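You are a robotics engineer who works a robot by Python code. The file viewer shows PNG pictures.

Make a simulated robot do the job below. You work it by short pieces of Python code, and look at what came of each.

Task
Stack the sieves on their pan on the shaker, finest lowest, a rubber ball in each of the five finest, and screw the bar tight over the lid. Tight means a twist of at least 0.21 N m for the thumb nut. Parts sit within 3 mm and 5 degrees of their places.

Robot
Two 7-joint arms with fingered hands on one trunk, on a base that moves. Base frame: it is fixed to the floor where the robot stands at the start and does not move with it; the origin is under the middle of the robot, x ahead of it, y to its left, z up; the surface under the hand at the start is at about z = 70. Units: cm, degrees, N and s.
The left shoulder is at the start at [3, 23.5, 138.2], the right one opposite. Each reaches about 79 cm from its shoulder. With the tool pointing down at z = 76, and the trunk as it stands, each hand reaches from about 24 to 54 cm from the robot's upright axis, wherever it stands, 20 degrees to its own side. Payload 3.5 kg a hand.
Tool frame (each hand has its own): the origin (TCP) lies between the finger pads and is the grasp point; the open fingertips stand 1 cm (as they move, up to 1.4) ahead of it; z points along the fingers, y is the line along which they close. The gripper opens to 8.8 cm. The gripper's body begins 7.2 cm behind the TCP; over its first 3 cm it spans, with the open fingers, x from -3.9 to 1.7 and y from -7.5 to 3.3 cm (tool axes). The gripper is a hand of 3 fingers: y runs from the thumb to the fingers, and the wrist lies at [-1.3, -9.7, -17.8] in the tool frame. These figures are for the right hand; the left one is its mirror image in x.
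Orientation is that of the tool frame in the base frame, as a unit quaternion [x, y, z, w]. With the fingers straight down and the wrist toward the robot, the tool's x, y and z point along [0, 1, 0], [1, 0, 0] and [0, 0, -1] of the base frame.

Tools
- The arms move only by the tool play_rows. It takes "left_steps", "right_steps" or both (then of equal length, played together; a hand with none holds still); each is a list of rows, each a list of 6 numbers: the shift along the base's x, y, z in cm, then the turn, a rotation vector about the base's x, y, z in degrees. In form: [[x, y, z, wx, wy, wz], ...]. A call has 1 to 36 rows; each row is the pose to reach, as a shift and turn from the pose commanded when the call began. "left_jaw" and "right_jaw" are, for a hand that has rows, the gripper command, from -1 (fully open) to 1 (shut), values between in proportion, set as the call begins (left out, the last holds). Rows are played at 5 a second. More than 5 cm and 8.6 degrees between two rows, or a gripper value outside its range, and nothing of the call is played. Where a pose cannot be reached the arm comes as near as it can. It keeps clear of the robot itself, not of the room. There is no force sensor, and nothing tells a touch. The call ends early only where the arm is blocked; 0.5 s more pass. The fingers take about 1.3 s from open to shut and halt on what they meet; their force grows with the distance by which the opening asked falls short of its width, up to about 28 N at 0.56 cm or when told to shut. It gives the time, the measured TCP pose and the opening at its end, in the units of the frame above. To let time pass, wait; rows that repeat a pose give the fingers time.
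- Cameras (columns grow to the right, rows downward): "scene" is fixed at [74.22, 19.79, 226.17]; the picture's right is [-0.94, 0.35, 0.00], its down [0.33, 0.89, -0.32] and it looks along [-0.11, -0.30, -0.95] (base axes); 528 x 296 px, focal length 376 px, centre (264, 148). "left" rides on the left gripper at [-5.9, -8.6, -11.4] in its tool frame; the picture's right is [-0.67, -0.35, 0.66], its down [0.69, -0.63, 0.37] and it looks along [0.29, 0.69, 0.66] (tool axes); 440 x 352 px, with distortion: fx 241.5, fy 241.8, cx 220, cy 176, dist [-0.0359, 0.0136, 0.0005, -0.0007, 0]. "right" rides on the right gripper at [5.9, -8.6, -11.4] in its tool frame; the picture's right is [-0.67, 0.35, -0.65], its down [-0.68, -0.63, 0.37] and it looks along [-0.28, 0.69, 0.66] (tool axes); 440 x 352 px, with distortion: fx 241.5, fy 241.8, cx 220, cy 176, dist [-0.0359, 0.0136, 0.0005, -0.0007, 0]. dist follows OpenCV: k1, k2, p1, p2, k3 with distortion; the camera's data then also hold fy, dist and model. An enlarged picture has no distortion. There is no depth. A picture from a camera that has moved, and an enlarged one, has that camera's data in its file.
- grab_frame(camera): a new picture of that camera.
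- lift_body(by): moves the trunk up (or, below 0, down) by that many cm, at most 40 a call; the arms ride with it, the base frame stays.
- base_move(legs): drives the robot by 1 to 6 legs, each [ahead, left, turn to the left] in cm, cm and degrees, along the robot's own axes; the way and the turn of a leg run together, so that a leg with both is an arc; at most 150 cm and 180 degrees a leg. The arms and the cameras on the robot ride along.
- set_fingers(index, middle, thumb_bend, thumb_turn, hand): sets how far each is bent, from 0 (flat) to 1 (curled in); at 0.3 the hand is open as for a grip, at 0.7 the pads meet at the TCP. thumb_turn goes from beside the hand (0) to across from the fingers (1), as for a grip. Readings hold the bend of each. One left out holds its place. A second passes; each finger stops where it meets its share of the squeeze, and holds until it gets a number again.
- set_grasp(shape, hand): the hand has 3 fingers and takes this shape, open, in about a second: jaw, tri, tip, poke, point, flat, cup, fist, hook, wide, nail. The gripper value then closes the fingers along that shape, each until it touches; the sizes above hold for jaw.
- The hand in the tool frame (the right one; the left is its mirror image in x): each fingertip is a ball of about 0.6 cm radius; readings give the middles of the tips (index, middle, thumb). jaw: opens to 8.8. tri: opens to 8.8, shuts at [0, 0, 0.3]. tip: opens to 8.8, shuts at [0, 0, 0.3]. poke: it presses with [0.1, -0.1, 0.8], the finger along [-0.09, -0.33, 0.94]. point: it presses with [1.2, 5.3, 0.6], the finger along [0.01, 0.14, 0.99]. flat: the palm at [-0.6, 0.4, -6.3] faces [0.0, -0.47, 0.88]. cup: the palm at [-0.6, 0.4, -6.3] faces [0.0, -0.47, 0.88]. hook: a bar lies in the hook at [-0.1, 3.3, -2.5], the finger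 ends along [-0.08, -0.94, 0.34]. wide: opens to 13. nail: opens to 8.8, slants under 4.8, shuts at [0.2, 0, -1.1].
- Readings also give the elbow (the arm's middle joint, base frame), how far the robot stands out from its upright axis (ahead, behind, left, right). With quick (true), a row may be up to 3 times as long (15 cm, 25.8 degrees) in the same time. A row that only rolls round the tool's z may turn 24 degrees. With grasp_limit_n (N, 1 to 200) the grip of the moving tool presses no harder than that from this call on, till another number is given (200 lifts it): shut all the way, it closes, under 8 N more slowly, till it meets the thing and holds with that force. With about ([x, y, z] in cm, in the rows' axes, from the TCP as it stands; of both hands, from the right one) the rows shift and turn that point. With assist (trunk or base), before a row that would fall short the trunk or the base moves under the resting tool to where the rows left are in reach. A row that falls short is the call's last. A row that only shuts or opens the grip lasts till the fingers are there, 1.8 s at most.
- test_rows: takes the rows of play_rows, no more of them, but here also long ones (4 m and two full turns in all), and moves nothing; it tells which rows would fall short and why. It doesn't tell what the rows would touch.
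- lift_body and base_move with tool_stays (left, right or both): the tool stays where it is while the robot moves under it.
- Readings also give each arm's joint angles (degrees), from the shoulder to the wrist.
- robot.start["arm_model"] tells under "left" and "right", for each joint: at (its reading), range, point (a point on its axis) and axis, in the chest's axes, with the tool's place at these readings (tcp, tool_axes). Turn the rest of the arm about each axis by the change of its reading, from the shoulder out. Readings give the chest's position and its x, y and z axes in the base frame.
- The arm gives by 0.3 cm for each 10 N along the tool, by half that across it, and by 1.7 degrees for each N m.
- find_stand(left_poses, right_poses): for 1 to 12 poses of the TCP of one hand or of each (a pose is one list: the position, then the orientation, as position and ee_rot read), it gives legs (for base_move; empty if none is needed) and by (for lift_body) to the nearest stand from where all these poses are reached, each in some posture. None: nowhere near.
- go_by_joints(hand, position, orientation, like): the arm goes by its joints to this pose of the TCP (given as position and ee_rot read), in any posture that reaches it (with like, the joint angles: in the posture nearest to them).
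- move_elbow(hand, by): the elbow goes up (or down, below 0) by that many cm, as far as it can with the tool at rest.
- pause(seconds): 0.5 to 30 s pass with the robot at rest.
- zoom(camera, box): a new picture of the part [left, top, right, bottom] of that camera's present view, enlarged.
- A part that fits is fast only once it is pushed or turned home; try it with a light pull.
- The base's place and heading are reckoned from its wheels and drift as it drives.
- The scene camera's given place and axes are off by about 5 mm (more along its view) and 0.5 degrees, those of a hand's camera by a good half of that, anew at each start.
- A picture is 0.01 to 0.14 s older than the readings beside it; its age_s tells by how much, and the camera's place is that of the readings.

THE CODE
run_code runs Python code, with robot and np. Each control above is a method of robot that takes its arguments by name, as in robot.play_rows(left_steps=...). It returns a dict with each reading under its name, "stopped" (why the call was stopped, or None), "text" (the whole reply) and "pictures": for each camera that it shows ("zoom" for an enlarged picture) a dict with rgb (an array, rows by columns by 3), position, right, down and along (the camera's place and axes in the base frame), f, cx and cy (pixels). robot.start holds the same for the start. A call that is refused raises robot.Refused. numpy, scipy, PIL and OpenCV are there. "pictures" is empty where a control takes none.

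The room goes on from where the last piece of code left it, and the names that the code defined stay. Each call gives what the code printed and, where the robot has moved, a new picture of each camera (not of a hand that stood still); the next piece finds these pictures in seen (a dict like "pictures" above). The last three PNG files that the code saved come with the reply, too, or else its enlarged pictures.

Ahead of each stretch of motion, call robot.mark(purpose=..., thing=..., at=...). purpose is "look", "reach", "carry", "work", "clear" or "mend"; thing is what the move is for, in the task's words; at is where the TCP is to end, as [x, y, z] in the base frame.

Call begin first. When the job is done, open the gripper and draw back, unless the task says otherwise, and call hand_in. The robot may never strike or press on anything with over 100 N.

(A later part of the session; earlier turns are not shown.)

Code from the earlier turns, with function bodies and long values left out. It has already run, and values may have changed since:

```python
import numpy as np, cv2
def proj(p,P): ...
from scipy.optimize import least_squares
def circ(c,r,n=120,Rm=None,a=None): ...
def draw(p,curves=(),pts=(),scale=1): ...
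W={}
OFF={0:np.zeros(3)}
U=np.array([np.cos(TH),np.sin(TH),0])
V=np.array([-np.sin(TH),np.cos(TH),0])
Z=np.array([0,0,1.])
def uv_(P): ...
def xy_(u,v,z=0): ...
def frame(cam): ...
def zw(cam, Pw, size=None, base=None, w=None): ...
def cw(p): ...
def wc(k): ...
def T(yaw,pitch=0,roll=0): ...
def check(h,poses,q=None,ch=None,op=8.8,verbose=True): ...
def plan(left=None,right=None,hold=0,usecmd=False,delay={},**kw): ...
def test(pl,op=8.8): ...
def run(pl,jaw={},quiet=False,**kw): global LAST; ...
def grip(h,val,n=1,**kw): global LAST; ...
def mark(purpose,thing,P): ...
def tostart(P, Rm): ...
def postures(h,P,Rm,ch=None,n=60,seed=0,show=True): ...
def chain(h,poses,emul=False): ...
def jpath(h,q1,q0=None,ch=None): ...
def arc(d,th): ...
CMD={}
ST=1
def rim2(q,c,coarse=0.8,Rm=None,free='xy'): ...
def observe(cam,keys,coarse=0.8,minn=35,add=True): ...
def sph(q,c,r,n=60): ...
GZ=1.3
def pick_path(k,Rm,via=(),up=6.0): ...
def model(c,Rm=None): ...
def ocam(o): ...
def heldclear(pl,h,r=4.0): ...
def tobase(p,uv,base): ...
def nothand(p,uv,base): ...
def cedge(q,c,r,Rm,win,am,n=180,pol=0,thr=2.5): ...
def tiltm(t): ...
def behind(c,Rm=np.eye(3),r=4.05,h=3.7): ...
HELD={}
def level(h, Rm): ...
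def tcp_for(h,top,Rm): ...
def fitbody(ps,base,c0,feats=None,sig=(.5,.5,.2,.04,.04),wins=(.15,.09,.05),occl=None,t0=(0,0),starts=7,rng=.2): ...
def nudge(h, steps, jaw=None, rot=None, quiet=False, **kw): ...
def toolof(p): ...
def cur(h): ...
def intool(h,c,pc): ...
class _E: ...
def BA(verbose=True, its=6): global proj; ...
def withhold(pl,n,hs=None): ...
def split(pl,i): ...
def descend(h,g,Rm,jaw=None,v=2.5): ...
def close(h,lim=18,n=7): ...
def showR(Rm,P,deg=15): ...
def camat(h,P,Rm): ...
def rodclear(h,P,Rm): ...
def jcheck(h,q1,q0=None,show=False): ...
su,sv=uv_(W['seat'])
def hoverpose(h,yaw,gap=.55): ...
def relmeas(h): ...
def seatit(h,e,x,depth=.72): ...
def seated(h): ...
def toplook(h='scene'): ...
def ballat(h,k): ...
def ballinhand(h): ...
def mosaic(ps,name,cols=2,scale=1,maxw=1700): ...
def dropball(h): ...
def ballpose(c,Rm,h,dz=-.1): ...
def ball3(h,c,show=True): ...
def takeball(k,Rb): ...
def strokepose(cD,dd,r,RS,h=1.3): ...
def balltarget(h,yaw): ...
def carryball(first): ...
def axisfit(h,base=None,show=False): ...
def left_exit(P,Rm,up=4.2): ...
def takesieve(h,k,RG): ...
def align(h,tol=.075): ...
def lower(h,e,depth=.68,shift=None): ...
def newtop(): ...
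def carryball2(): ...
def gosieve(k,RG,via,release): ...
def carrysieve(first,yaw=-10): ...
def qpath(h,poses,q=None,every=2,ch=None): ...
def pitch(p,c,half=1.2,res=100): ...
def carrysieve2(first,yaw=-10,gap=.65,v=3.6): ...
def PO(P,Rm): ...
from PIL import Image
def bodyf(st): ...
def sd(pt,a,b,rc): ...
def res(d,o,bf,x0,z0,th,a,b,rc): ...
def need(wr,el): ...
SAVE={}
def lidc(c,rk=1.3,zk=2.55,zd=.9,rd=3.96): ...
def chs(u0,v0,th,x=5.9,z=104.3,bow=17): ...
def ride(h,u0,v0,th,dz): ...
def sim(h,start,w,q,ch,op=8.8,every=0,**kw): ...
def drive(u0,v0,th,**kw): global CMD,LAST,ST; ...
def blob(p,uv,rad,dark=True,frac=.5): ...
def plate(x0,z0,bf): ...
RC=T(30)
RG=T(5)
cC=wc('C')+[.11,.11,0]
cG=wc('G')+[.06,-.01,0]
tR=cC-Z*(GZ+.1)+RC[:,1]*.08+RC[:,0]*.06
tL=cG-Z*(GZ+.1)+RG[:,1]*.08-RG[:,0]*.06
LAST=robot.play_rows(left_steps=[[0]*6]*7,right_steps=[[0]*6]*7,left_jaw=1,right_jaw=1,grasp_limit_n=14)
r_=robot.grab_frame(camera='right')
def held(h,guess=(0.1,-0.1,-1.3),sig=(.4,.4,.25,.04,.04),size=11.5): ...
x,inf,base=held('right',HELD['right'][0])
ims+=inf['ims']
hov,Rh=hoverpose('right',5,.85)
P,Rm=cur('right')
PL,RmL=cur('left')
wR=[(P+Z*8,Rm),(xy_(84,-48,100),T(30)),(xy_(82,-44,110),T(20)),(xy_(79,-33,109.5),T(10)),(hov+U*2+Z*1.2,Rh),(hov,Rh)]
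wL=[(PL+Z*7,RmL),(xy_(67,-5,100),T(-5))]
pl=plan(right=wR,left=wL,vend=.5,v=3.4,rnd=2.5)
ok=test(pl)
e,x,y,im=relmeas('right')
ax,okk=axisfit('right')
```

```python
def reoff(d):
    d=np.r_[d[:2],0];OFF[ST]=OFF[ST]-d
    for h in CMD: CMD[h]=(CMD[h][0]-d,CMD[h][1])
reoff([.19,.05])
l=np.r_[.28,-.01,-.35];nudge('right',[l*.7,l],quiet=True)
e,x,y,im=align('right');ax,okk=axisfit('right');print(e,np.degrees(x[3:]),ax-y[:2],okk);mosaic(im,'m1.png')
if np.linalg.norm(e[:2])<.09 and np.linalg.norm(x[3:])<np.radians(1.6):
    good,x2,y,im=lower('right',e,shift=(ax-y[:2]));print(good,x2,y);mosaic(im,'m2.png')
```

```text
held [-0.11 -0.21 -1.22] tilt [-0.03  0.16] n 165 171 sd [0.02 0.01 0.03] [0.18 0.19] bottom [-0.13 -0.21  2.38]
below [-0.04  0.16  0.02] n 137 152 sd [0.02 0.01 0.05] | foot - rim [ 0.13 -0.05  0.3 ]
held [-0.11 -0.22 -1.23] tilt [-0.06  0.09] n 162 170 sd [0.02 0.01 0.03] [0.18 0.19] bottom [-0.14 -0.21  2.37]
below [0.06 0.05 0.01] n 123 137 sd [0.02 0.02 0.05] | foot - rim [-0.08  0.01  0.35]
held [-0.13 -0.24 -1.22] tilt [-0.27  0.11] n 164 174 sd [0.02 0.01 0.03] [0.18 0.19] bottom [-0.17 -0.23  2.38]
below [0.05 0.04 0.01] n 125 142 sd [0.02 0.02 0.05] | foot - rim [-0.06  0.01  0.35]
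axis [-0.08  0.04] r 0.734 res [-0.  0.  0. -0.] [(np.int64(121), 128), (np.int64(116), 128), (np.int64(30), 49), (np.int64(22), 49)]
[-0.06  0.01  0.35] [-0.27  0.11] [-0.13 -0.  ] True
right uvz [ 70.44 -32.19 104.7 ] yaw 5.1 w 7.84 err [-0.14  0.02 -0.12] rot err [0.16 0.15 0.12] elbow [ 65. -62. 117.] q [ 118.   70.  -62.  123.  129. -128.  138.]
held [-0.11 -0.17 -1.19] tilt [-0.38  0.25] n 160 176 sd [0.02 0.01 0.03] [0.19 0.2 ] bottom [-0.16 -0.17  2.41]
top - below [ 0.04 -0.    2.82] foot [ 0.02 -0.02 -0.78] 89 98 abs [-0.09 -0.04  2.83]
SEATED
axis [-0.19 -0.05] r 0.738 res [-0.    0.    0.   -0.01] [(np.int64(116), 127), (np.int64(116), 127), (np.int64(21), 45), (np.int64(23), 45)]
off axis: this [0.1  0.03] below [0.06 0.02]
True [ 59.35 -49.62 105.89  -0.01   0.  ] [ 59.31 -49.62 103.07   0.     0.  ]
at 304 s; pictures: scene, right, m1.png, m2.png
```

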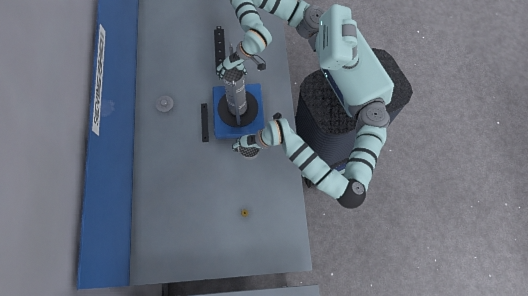

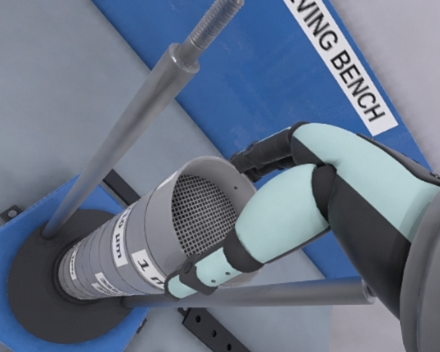

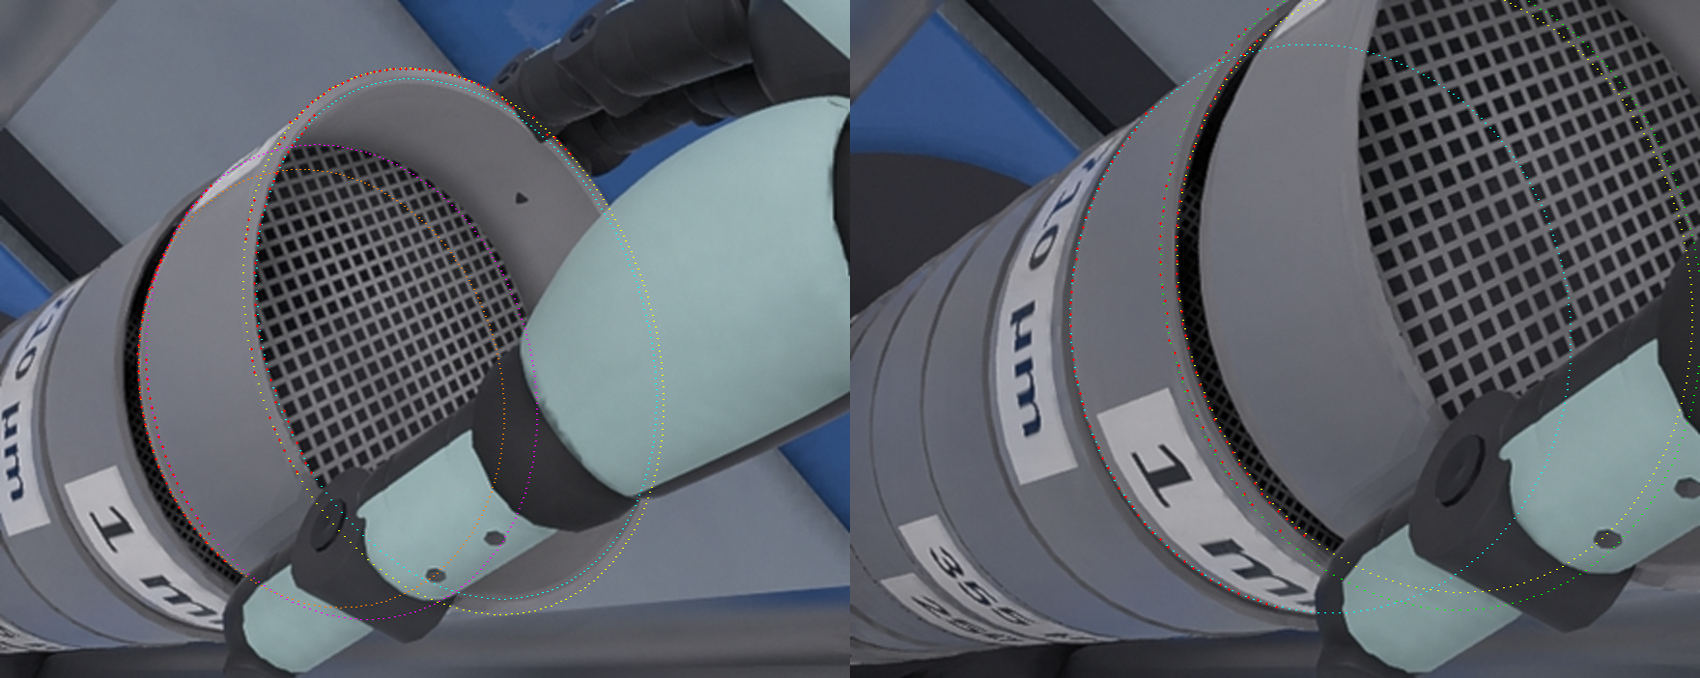

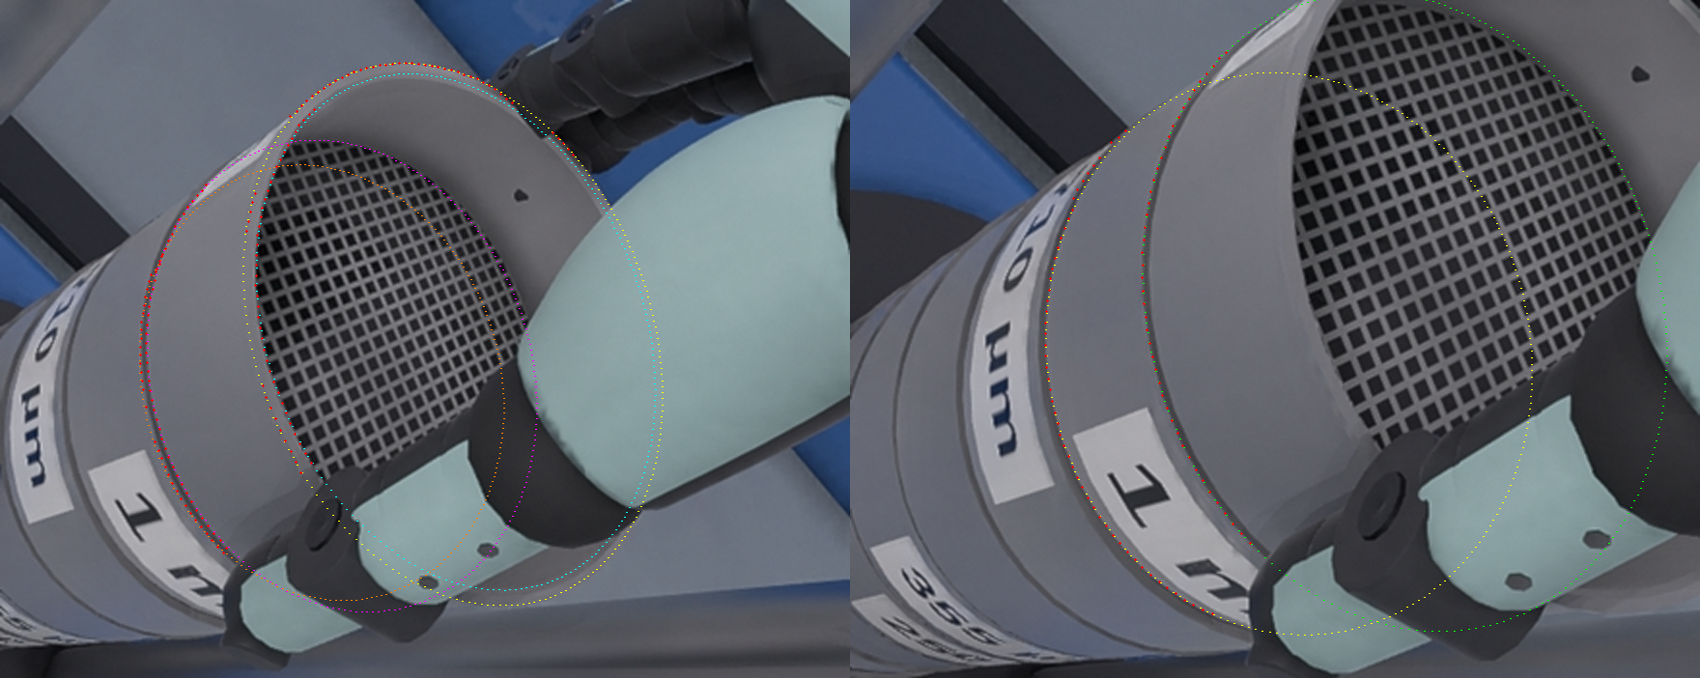

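```python
newtop();gL=np.r_[W['knob'][:2],72.4]
P,Rm=cur('right')
for yw,rl in ((15,0),(25,0),(30,-10),(40,-15),(45,-20),(55,-25)):
    RL=T(yw,0,rl)
    w=[(P+Z*4.8,Rm),(xy_(79,-33,111),T(10)),(xy_(84,-43,110),T(min(yw,25))),(xy_(93,-45,95),T(yw,0,rl*.6)),(gL+Z*5,RL),(gL,RL)]
    print(yw,rl);s,q=sim('right',(P,Rm),w,None,None);print(chain('right',w))
```

```text
15 0
max step [ 6.  6.  5. 11.  6.  7. 11.] margin [48. 60. 85. 23. 30. 33. 36.]
right ik err 0.01 {'rod': (3.2, 'palm', 'R'), 'low': (4.0, 'palm'), 'stack': (6.0, 'palm')} q [ 77.  37. -39.  30.  68. -55.  25.] elbow [ 68. -52.  95.]
['every row is in reach']
25 0
max step [ 7.  5.  7. 12.  6.  7. 14.] margin [48. 58. 85. 21. 30. 33. 36.]
right ik err 0.02 {'rod': (3.2, 'palm', 'R'), 'low': (4.0, 'palm'), 'stack': (6.0, 'palm')} q [ 79.  35. -31.  23.  74. -54.   3.] elbow [ 68. -51.  95.]
['every row is in reach']
30 -10
max step [ 7.  5.  7. 11.  6.  7. 14.] margin [48. 60. 85. 23. 30. 33. 36.]
right ik err 0.01 {'rod': (3.2, 'palm', 'R'), 'low': (4.0, 'palm'), 'stack': (6.0, 'palm')} q [ 76.  37. -35.  32.  65. -55.   7.] elbow [ 67. -52.  94.]
['every row is in reach']
40 -15
max step [ 7.  5.  7. 10.  6.  7. 14.] margin [48. 60. 85. 23. 30. 33. 36.]
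right ik err 0.01 {'rod': (3.2, 'palm', 'R'), 'low': (4.0, 'palm'), 'stack': (6.0, 'palm')} q [ 74.  37. -32.  35.  65. -55.  -5.] elbow [ 67. -53.  94.]
['every row is in reach']
45 -20
max step [ 7.  5.  7.  9.  7.  7. 14.] margin [48. 61. 85. 23. 30. 33. 36.]
right ik err 0.03 {'rod': (3.2, 'palm', 'R'), 'low': (3.8, 'palm'), 'stack': (6.0, 'palm')} q [ 72.  38. -31.  40.  62. -54.  -9.] elbow [ 67. -53.  93.]
['every row is in reach']
55 -25
max step [ 7.  5.  7.  8.  7.  7. 14.] margin [48. 61. 85. 23. 30. 33. 36.]
right ik err 0.03 {'rod': (3.2, 'palm', 'R'), 'low': (3.6, 'palm'), 'stack': (6.0, 'palm')} q [ 69.  38. -27.  43.  63. -53. -23.] elbow [ 66. -54.  92.]
['every row is in reach']
at 304 s; pictures: scene
```

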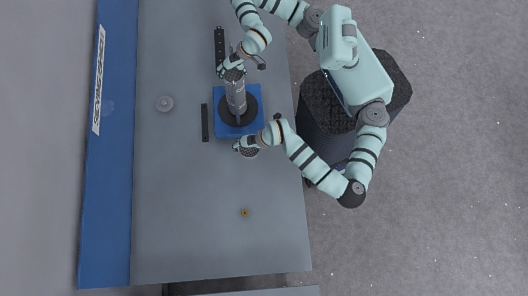

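```python
RL=T(23,0,-7)
P,Rm=cur('right');x,inf,base=held('left',HELD['left'][0]);hov,Rh=hoverpose('left',-10,.7);zc=hov[2]+1.2
wR=[(P+Z*4.8,Rm),(xy_(79,-33,111),T(10)),(xy_(84,-43,110),T(23)),(xy_(94,-44,95),T(23,0,-4)),(gL+Z*7-U*1,RL),(gL+Z*3.6,RL)]
wL=[(xy_(61.5,-19,zc-2),T(-12)),(xy_(60,sv+2,zc),T(-12)),(hov-U*3+Z*1,Rh),(hov,Rh)]
pl=withhold(plan(right=dict(w=wR,v=4.2),left=dict(w=wL,vend=.5,v=3.4),rnd=2.5,delay={'left':(6,0)}),3)
ok=test(pl);heldclear(pl,'left');qpath('right',pl[0]['right'],every=0);qpath('left',pl[0]['left'],every=0)
check('right',pl[0]['right'][-8:],q=qpath('right',pl[0]['right'][:-8],every=0)[-1]);
```

```text
held [ 0.09 -0.16 -1.35] tilt [-0.86  0.75] n 157 175 sd [0.02 0.01 0.03] [0.2  0.13] bottom [ 0.02 -0.18  2.25]
left ik err 0.02 {'rod': (1.8, 'fing', 'L'), 'low': (25.6, 'upper'), 'stack': (8.6, 'palm')} q [137.  26. -73.  81. 116. -94.  88.] elbow [ 48.  -4. 122.]
right ik err 0.01 {'rod': (2.9, 'palm', 'R'), 'low': (7.7, 'palm'), 'stack': (4.3, 'palm')} q [ 77.  40. -37.  39.  66. -62.  22.] elbow [ 68. -53.  96.]
rows 23 arms apart 12.7 ('cam', 'cam')
['every row is in reach']
held to rods 2.7
max step [ 7.  5.  7.  8.  6.  6. 13.] margin [48. 63. 85. 21. 30. 33. 35.]
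max step [4. 5. 1. 8. 3. 2. 4.] margin [29. 49. 74. 27. 41. 69. 72.]
max step [ 7.  4.  7.  7.  6.  5. 13.] margin [48. 69. 85. 21. 30. 33. 35.]
right ik err 0.0 {'rod': (5.9, 'fore', 'R'), 'low': (7.7, 'palm'), 'stack': (9.4, 'cam')} q [ 77.  40. -37.  39.  66. -62.  22.] elbow [ 68. -53.  96.]
at 304 s; pictures: scene, 1780_zoom.png
```

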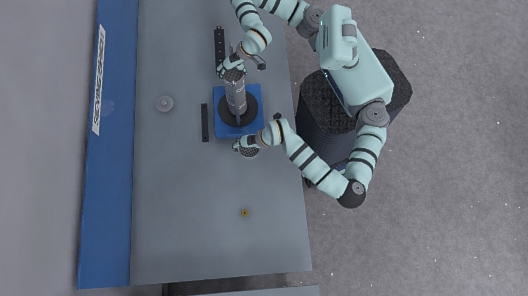

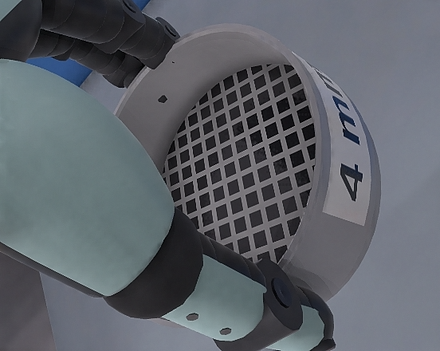

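```python
wL=[(xy_(60,-19,zc-2),T(-18)),(xy_(59.7,sv+2,zc),T(-13)),(hov-U*3+Z*1,Rh),(hov,Rh)]
pl=withhold(plan(right=dict(w=wR,v=4.2),left=dict(w=wL,vend=.5,v=3.4),rnd=2.5,delay={'left':(5,0)}),3)
ok=test(pl);heldclear(pl,'left');assert ok
mark('carry','4 mm sieve (left); right hand lets go and reaches for the lid',hov-Z*1.4);run(pl,jaw={'right':-1})
e,x,y,im=align('left');ax,okk=axisfit('left');print(e,np.degrees(x[3:]),ax-y[:2],okk);mosaic(im,'m1.png')
```

```text
left ik err 0.02 {'rod': (2.9, 'fing', 'L'), 'low': (25.6, 'upper'), 'stack': (8.6, 'palm')} q [137.  26. -74.  81. 116. -93.  87.] elbow [ 48.  -4. 122.]
right ik err 0.01 {'rod': (2.9, 'palm', 'R'), 'low': (7.7, 'palm'), 'stack': (4.3, 'palm')} q [ 77.  40. -37.  39.  66. -62.  22.] elbow [ 68. -53.  96.]
rows 23 arms apart 12.7 ('cam', 'cam')
['every row is in reach']
held to rods 2.7
left uvz [ 70.49 -32.42 109.01] yaw -10.2 w 7.6 err [-0.04 -0.06  0.09] rot err [-0.08 -0.39 -0.24] elbow [ 48.  -5. 122.] q [139.  27. -74.  82. 117. -92.  87.]
right uvz [103.63 -39.2   76.03] yaw 22.7 w 8.51 err [0.14 0.17 0.03] rot err [-0.01 -0.03 -0.32] elbow [ 68. -54.  95.] q [ 77.  41. -36.  42.  65. -65.  25.]
held [ 0.11 -0.19 -1.32] tilt [-1.28  0.52] n 167 179 sd [0.02 0.01 0.03] [0.22 0.13] bottom [-0.05 -0.23  2.28]
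below [-0.26 -0.06  0.05] n 131 146 sd [0.02 0.01 0.05] | foot - rim [ 0.17 -0.05  0.71]
held [ 0.1  -0.19 -1.3 ] tilt [0.35 0.21] n 160 175 sd [0.02 0.01 0.03] [0.22 0.13] bottom [-0.06 -0.24  2.29]
below [-0.18 -0.07  0.  ] n 128 137 sd [0.02 0.01 0.05] | foot - rim [-0.06 -0.04  0.29]
axis [ 0.04 -0.16] r 0.815 res [ 0.05 -0.04 -0.04  0.05] [(np.int64(53), 62), (np.int64(19), 62), (np.int64(120), 128), (np.int64(93), 128)]
[-0.06 -0.04  0.29] [0.35 0.21] [ 0.21 -0.09] True
at 311 s; pictures: scene, right, left, m1.png
```

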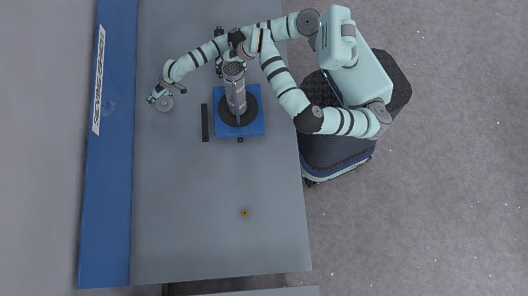

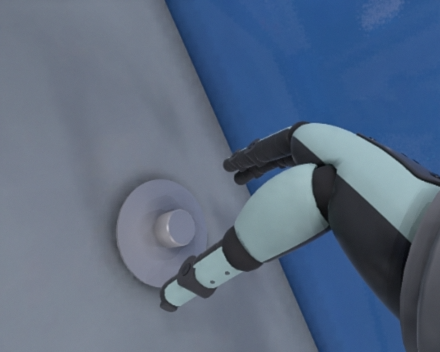

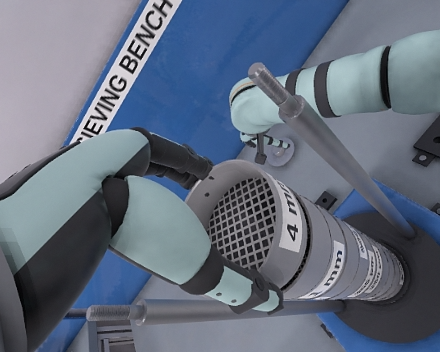

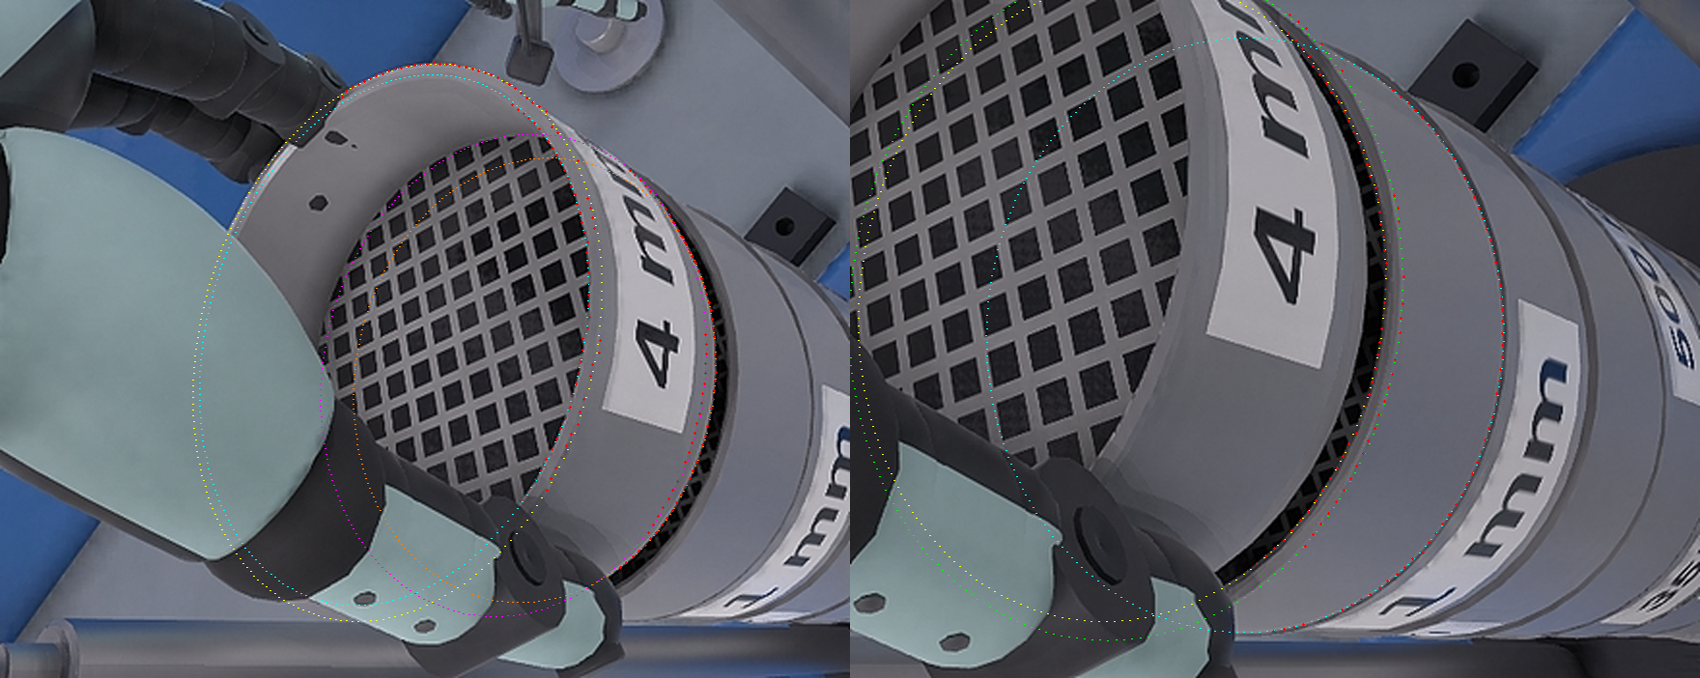

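```python
good,x2,y,im=lower('left',e,shift=np.array([.05,0]));print(good,x2,y);mosaic(im,'m1.png')
c=np.r_[W['knob'][:2],70.45];base=frame('right');pl_=zw('right',c+Z*1,10.5,base)
Image.fromarray(draw(cw(pl_),lidc(c,1.3,2.4,.85,4.02),np.zeros((0,2)),scale=2.5)).save('m2.png')
```

```text
left uvz [ 70.35 -32.32 107.64] yaw -10.0 w 7.59 err [-0.05  0.06  0.11] rot err [ 0.15 -0.32 -0.01] elbow [ 48.  -5. 122.] q [138.  26. -76.  84. 116. -92.  89.]
held [ 0.08 -0.19 -1.3 ] tilt [ 0.56 -0.03] n 157 173 sd [0.02 0.01 0.03] [0.24 0.14] bottom [-0.06 -0.23  2.3 ]
top - below [ 0.03 -0.03  2.96] foot [ 0.03  0.01 -0.64] 109 109 abs [-0.19  0.05  2.98]
SEATED
axis [ 0.04 -0.04] r 0.845 res [ 0.08 -0.07 -0.07  0.08] [(np.int64(51), 61), (np.int64(10), 61), (np.int64(124), 128), (np.int64(119), 128)]
off axis: this [-0.24  0.02] below [-0.27  0.04]
True [ 59.25 -49.53 108.94   0.01  -0.  ] [ 59.22 -49.51 105.99  -0.     0.  ]
at 312 s; pictures: scene, left, m1.png, m2.png
```

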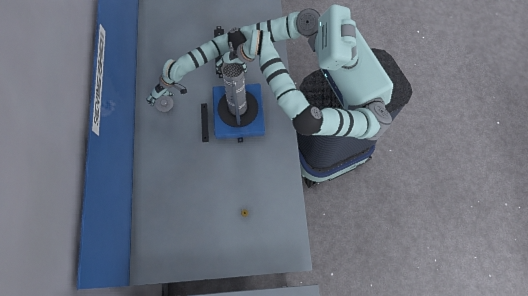

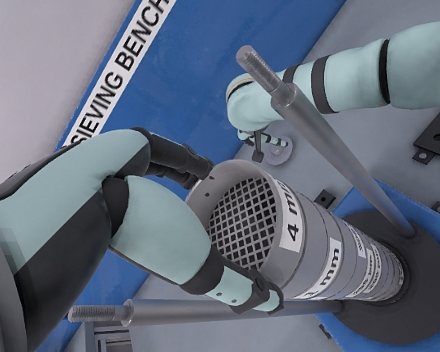

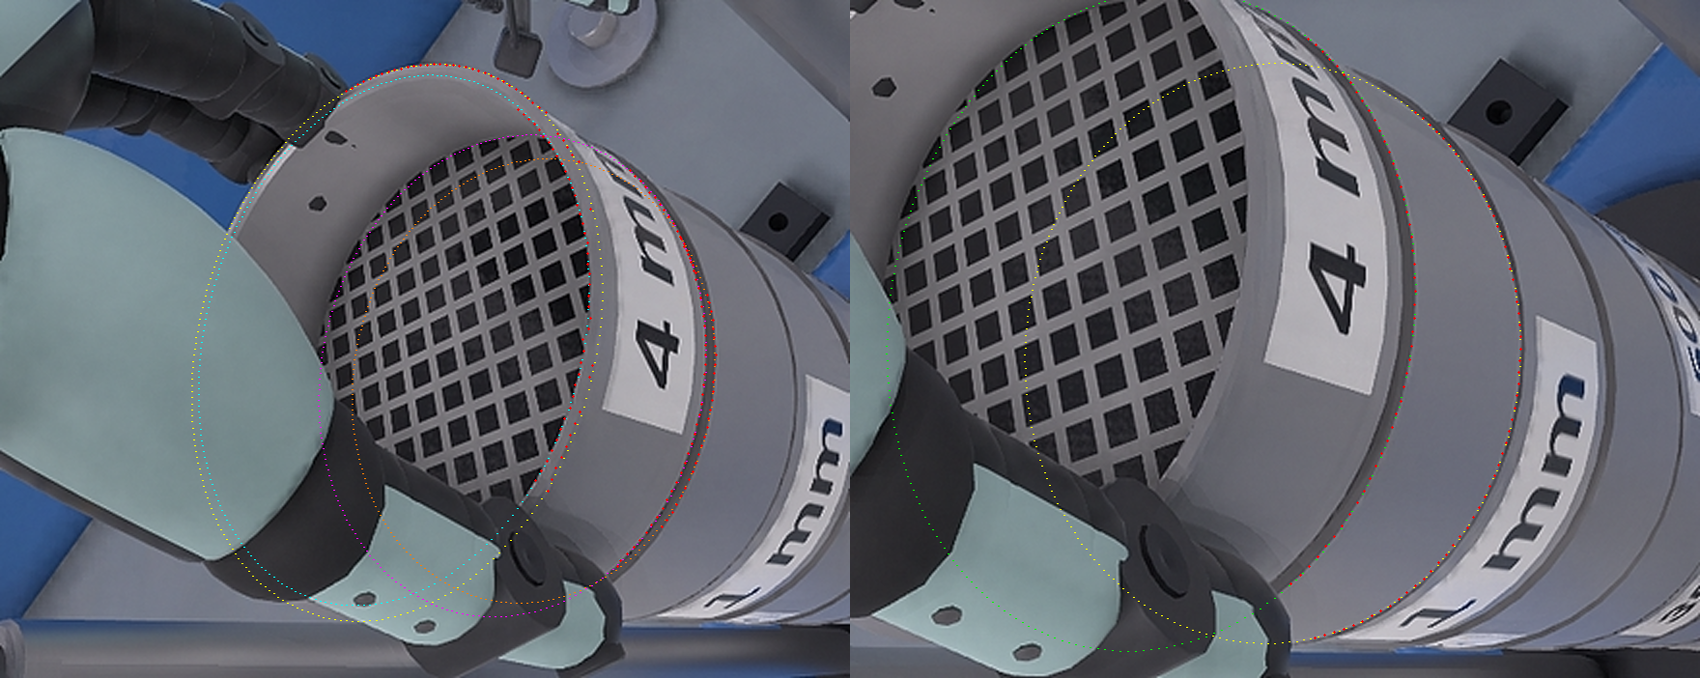

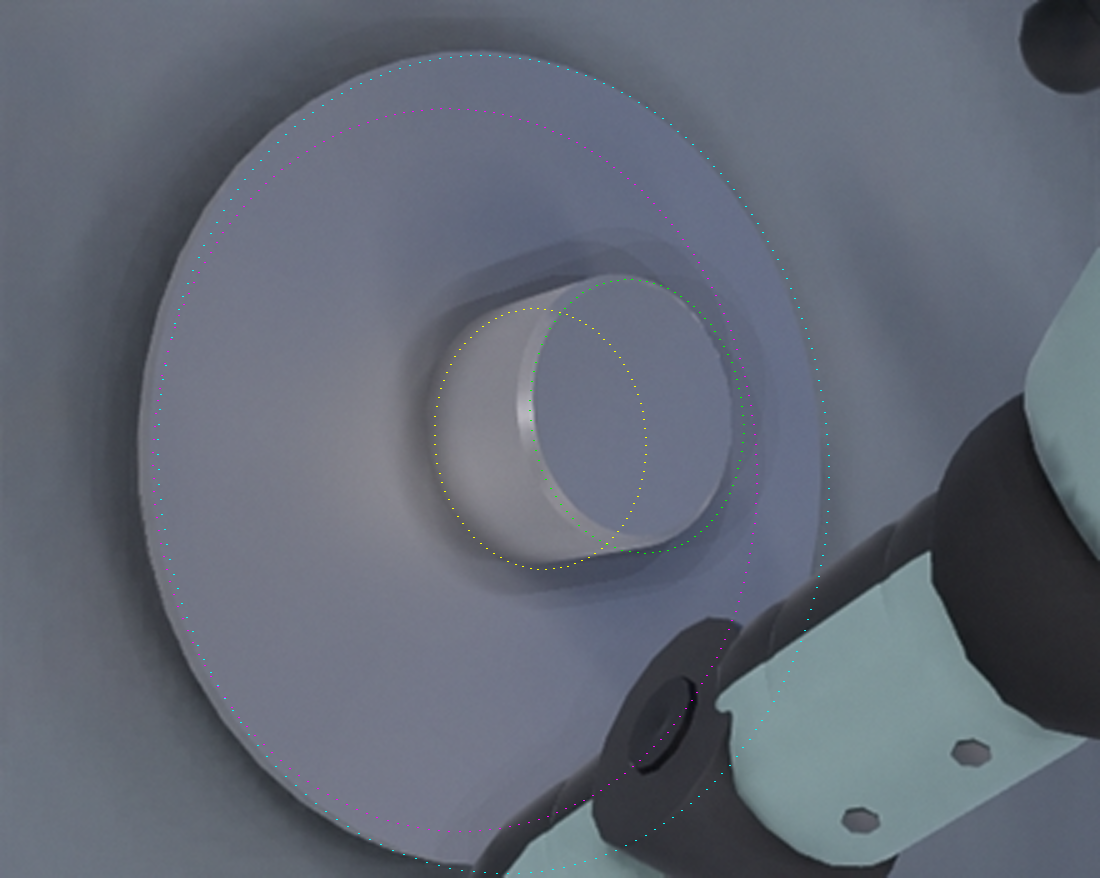

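```python
newtop()
base=frame('left');ST_=[np.r_[(W['seat']+V*7.5*s)[:2],110.6] for s in (1,-1)];ims=[]
def studc(c): return [circ(c,.75,80),circ(c,.4,50),circ(c+Z*3.1,.4,50),circ(c-Z*3,.75,80)]
for c in ST_:
    p=zw('left',c+Z*.5,5.5,base);ims.append(draw(cw(p),studc(c),np.zeros((0,2)),scale=2))
mosaic(ims,'m1.png')
```

```text
at 312 s; pictures: m1.png
```

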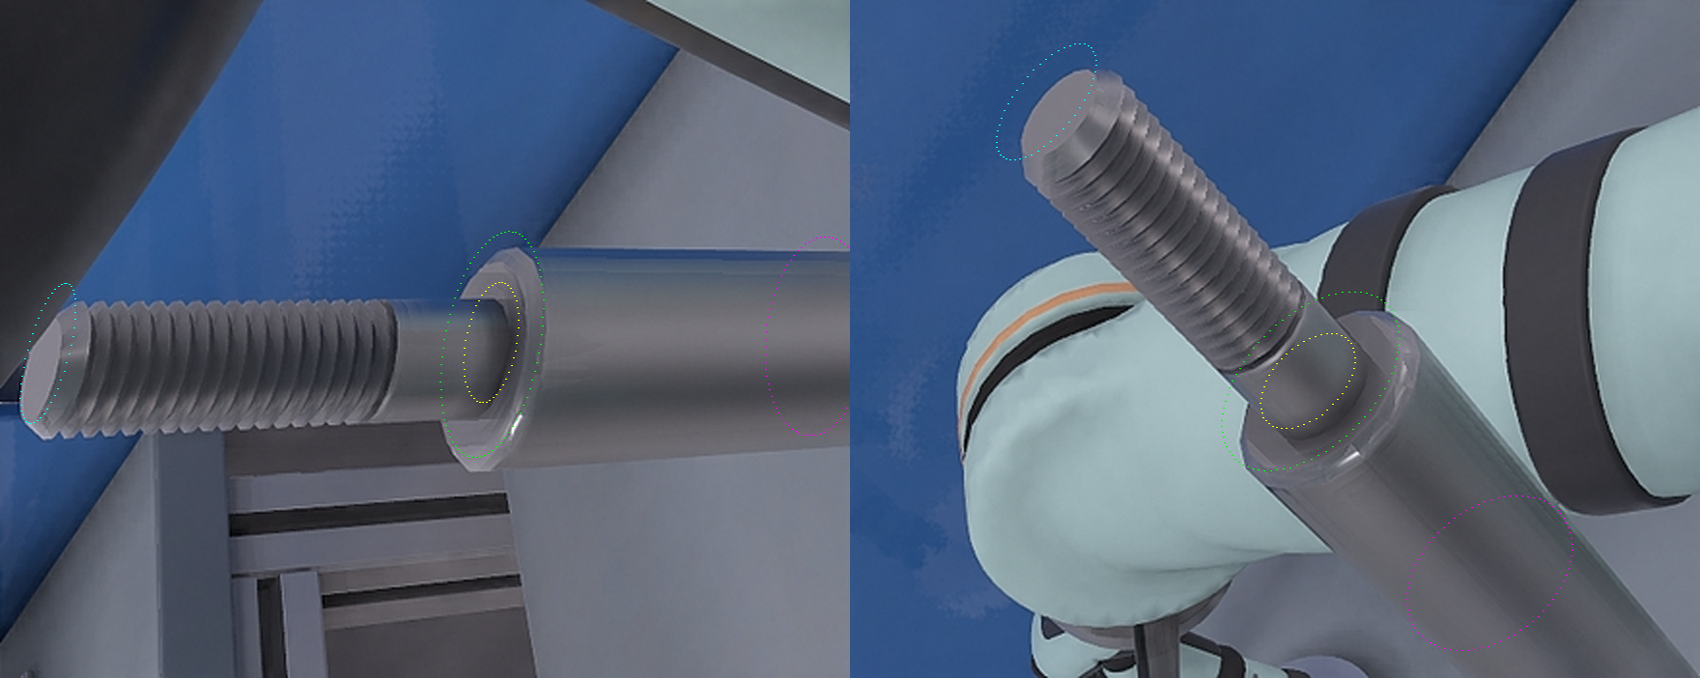

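```python
k_=1.0353/2
qs_=[cw(zw('left',c+Z*.5,5.5,base)) for c in ST_]
pts=[(0,1,np.array([41,372])*k_),(0,0,np.array([492,359])*k_),(1,1,np.array([208,111])*k_),(1,0,np.array([475,398])*k_)]
def f(x):
    return np.concatenate([proj(qs_[i],np.r_[x[:2]+V[:2]*7.5*(1-2*i),x[2]+t*x[3]])[0]-uv for i,t,uv in pts])
s=least_squares(f,np.r_[W['seat'][:2],110.6,3.1]);print(s.x[:2]-W['seat'][:2],s.x[2:],s.fun)
print('G off axis',uv_(x2[:2]-s.x[:2]),'C',uv_(y[:2]-s.x[:2]))
W['studz']=np.array([s.x[2],s.x[2]+s.x[3]]) if False else None;del W['studz']
STUD=(s.x[2],s.x[2]+s.x[3])
# lid
baseR=frame('right');pR=zw('right',np.r_[W['knob'][:2],71.4],11,baseR);qR_=cw(pR)
ims=[]
for rd,zt,zk in ((4.0,.85,2.35),):
    LID=[(rd,0,'far',0),(rd,.7-zt,'near',0),(1.2,zk-zt,'all',0),(1.3,0,'near',0)]
    xl,inf=fitbody([pR],baseR,np.r_[W['knob'][:2],70.45+zt],LID,sig=(.4,.4,.03,.002,.002),starts=5,rng=.1);print(xl[:3]-np.r_[W['knob'][:2],70.45+zt],inf['n'],inf['of']);ims+=inf['ims']
mosaic(ims,'m1.png',scale=1.3)
```

```text
[-0.13  0.07] [110.55   3.15] [ 2.07  2.    3.08  1.44 -2.23 -0.99 -2.71 -2.51]
G off axis [-0.05 -0.03] C [-0.08 -0.02]
[0.03 0.07 0.01] 306 349
at 312 s; pictures: m1.png
```

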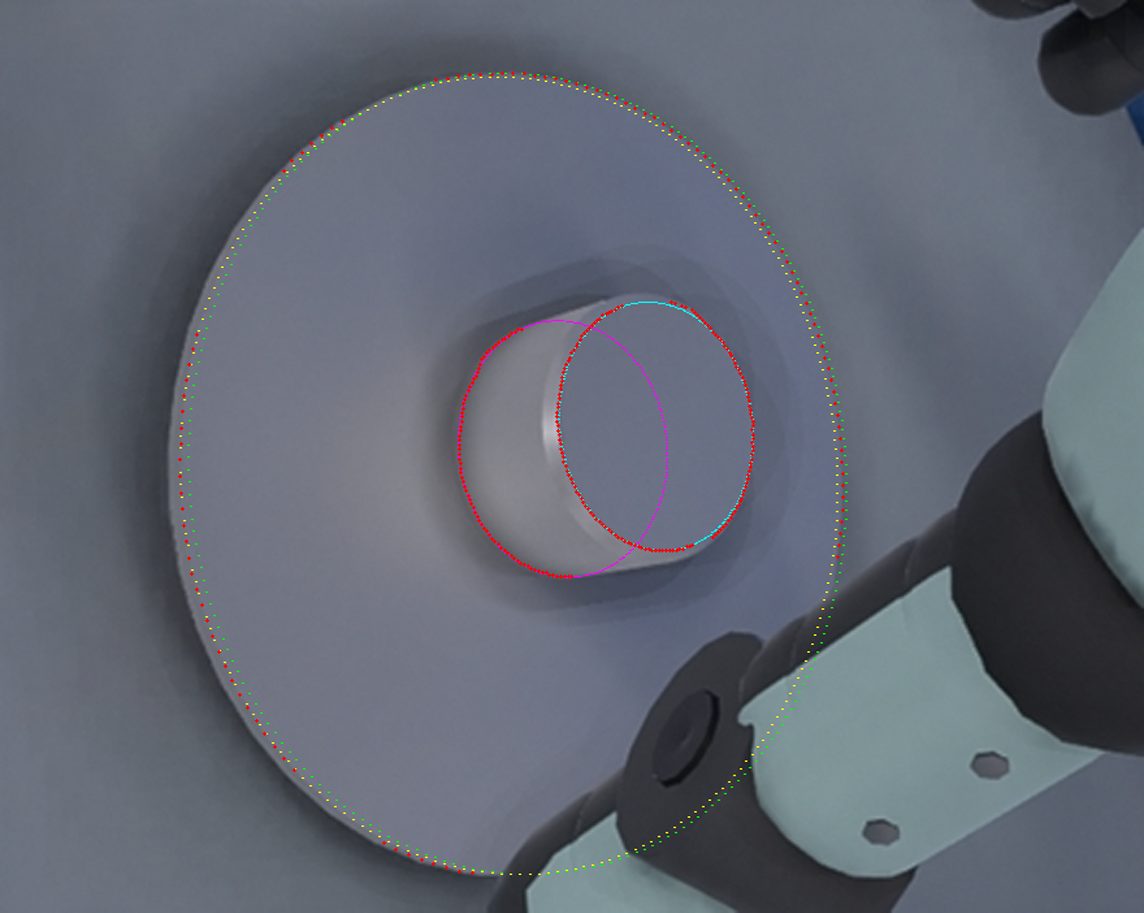

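```python
best=[]
for rd in (4.0,4.05,4.1):
  for th in (.2,.3,.4):
    for zt in (.85,1.0):
        LID=[(rd,0,'far',0),(rd,-th,'near',-1),(1.2,1.5,'all',0),(1.3,0,'near',0)]
        xl,inf=fitbody([pR],baseR,np.r_[W['knob'][:2],70.45+zt],LID,sig=(.4,.4,.03,.002,.002),starts=3,rng=.08);print(rd,th,zt,xl[:3]-np.r_[W['knob'][:2],70.45+zt],inf['n'],inf['of']);best.append((inf['n'],LID,xl,inf['ims']))
best.sort(key=lambda b:-b[0]);LID=best[0][1];xl=best[0][2];print(LID);mosaic(best[0][3],'m1.png',scale=1.3)
```

```text
4.0 0.2 0.85 [0.01 0.08 0.02] 289 341
4.0 0.2 1.0 [-0.07  0.13 -0.  ] 281 366
4.0 0.3 0.85 [-0.    0.09  0.05] 337 371
4.0 0.3 1.0 [-0.03  0.1  -0.05] 300 368
4.0 0.4 0.85 [ 0.05  0.06 -0.01] 342 370
4.0 0.4 1.0 [ 0.02  0.07 -0.11] 308 372
4.05 0.2 0.85 [0.02 0.08 0.03] 285 317
4.05 0.2 1.0 [-0.01  0.1  -0.05] 288 316
4.05 0.3 0.85 [ 0.07  0.04 -0.03] 295 321
4.05 0.3 1.0 [ 0.04  0.07 -0.12] 293 324
4.05 0.4 0.85 [ 0.12  0.01 -0.09] 290 332
4.05 0.4 1.0 [ 0.06  0.05 -0.09] 212 288
4.1 0.2 0.85 [ 0.08  0.04 -0.03] 286 320
4.1 0.2 1.0 [ 0.03  0.07 -0.1 ] 280 317
4.1 0.3 0.85 [ 0.12 -0.01 -0.09] 242 311
4.1 0.3 1.0 [-0.02  0.11 -0.04] 247 263
4.1 0.4 0.85 [ 0.08 -0.   -0.06] 198 270
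4.1 0.4 1.0 [-0.03  0.11 -0.03] 249 268
[(4.0, 0, 'far', 0), (4.0, -0.4, 'near', -1), (1.2, 1.5, 'all', 0), (1.3, 0, 'near', 0)]
at 312 s; pictures: m1.png
```

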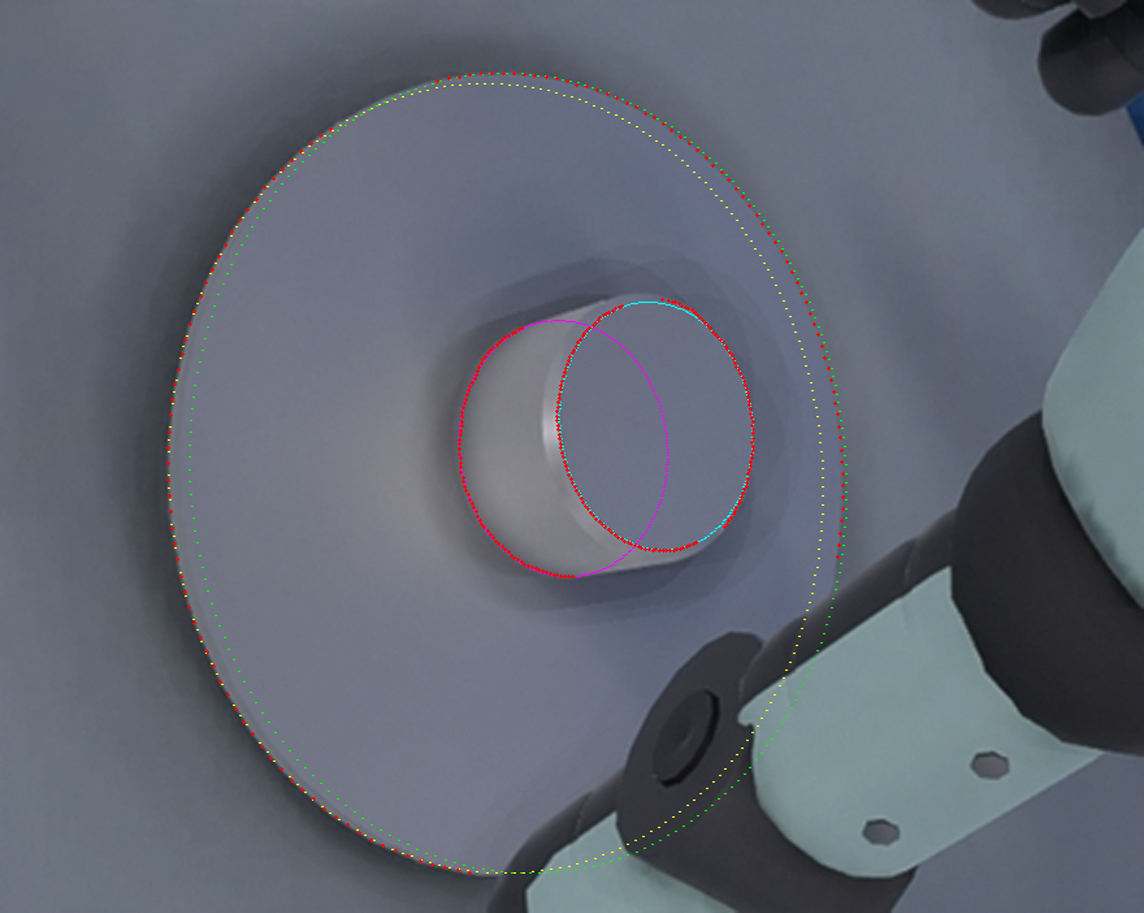

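```python
LID=[(4.0,0,'far',0),(3.68,-.88,'near2',0),(1.2,1.5,'all',0),(1.3,0,'near',0)]
cL=np.r_[W['knob'][:2]+[.03,.08],71.32]
tR=np.r_[cL[:2],72.4]+RL[:,0]*.15*np.array([1,1,0])
P,Rm=cur('left')
wL=[(P+Z*4.0,Rm),(xy_(60,sv+1,P[2]+4.2),T(-14)),(xy_(59.5,-19,P[2]+2),T(-16)),(xy_(61,5,100),T(15))]
pl=withhold(plan(left=dict(w=wL,v=4.2),right=dict(w=[(tR,RL)],v=1.5,vend=.4),rnd=2.5,delay={'right':(6,0)}),3)
ok=test(pl);qpath('left',pl[0]['left'],every=0);assert ok
mark('reach','lid (right); left hand lets go of the 4 mm sieve',tR);run(pl,jaw={'left':-1,'right':0})
toplook()
def heldlid(guess,sig=(.3,.3,.15,.04,.04)):
    P,Rm=cur('right');base=frame('right');c=P+Rm@guess;p=zw('right',c,11.5,base)
    x,inf=fitbody([p],base,c,LID,sig=sig,starts=5,rng=.12);Rs=tiltm(x[3:]);HELD['right']=((x[:3]-P)@Rm,Rm.T@Rs)
    print('lid held',HELD['right'][0],'tilt',np.degrees(x[3:]),'n',inf['n'],inf['of'],'sd',inf['sd'][:3],np.degrees(inf['sd'][3:]));return x,inf,base
P,Rm=cur('right');x,inf,base=heldlid((cL-P)@Rm,(.3,.3,.05,.003,.003));mosaic(inf['ims'],'m1.png');print(LAST['right_fingertips'])
```

```text
left ik err 0.02 {'rod': (3.4, 'fing', 'L'), 'low': (25.5, 'upper'), 'stack': (4.4, 'palm')} q [112.  89. -73. 123. 108. -87.  84.] elbow [ 28.  20. 115.]
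right ik err 0.01 {'rod': (5.0, 'fore', 'R'), 'low': (4.1, 'palm'), 'stack': (8.8, 'fore')} q [ 77.  37. -37.  33.  64. -57.  19.] elbow [ 68. -52.  94.]
rows 19 arms apart 16.4 ('fing', 'fore')
['every row is in reach']
max step [4. 7. 2. 9. 3. 2. 4.] margin [27. 49. 71. 19. 38. 68. 76.]
left uvz [61.1   4.84 99.96] yaw 14.7 w 8.0 err [ 0.05 -0.18 -0.04] rot err [-0.37  0.17 -0.32] elbow [ 27.  20. 115.] q [113.  89. -73. 123. 108. -87.  84.]
right uvz [103.43 -39.38  72.43] yaw 23.1 w 4.36 err [-0.12 -0.19  0.03] rot err [-0.19  0.03  0.09] elbow [ 67. -53.  94.] q [ 76.  38. -37.  36.  64. -58.  20.]
top [-0.15  0.    0.  ] 108.86581520687832 tilt [-0.41 -0.1 ] 260 260
lid held [-0.05 -0.02  1.08] tilt [-0.07  0.08] n 258 283 sd [0.01 0.01 0.02] [0.14 0.12]
[[0.49, 2.81, 0.4], [-0.92, 2.77, 0.33], [-0.06, -2.87, 0.21]]
at 322 s; pictures: scene, right, left, m1.png
```

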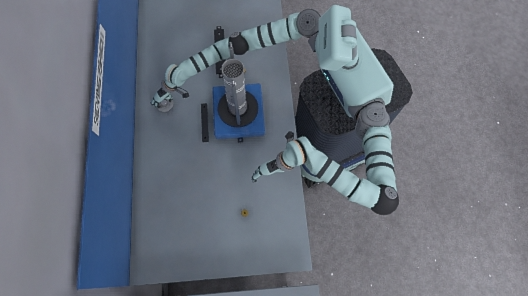

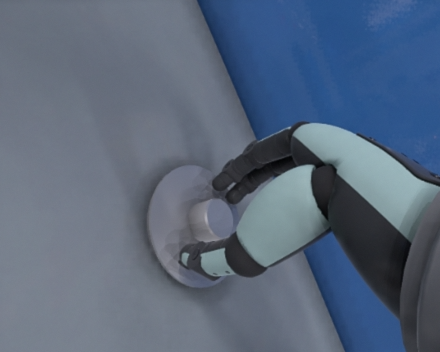

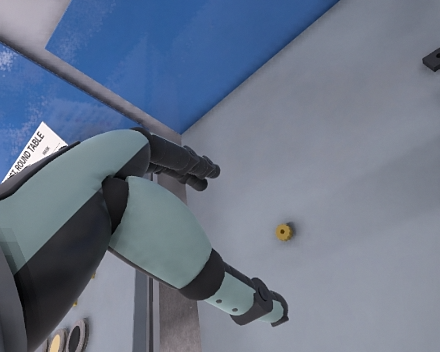

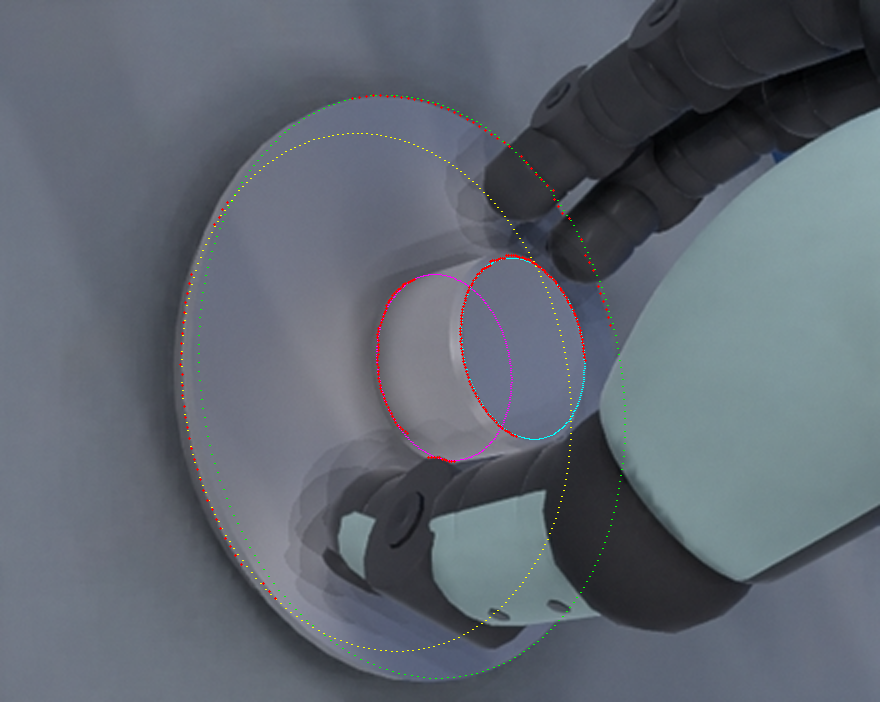

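```python
print(LAST['left_fingertips'],LAST['left_bend'])
close('right',12,5)
print(LAST['left_fingertips'],LAST['left_bend'],LAST['left_width'])
x,inf,base=heldlid(HELD['right'][0]);mosaic(inf['ims'],'m1.png')
SAVE['n2L']=dict(p=zw('left',W['n2']-Z*.7,5));SAVE['n2L']['q']=cw(SAVE['n2L']['p'])
```

```text
[[-0.53, 4.94, 0.29], [0.9, 5.04, 0.29], [0.01, -5.02, 0.12]] [0.31, 0.3, 0.37, 0.97]
right width 1.72 [[0.45, 1.3, 0.44], [-0.94, 1.57, 0.27], [-0.04, -1.61, 0.19]] None
[[-0.53, 4.94, 0.29], [0.9, 5.04, 0.29], [0.01, -5.02, 0.12]] [0.31, 0.3, 0.37, 0.97] 8.0
lid held [-0.12 -0.15  1.05] tilt [-0.8  1.4] n 200 228 sd [0.02 0.01 0.02] [0.22 0.21]
at 328 s; pictures: scene, right, m1.png
```

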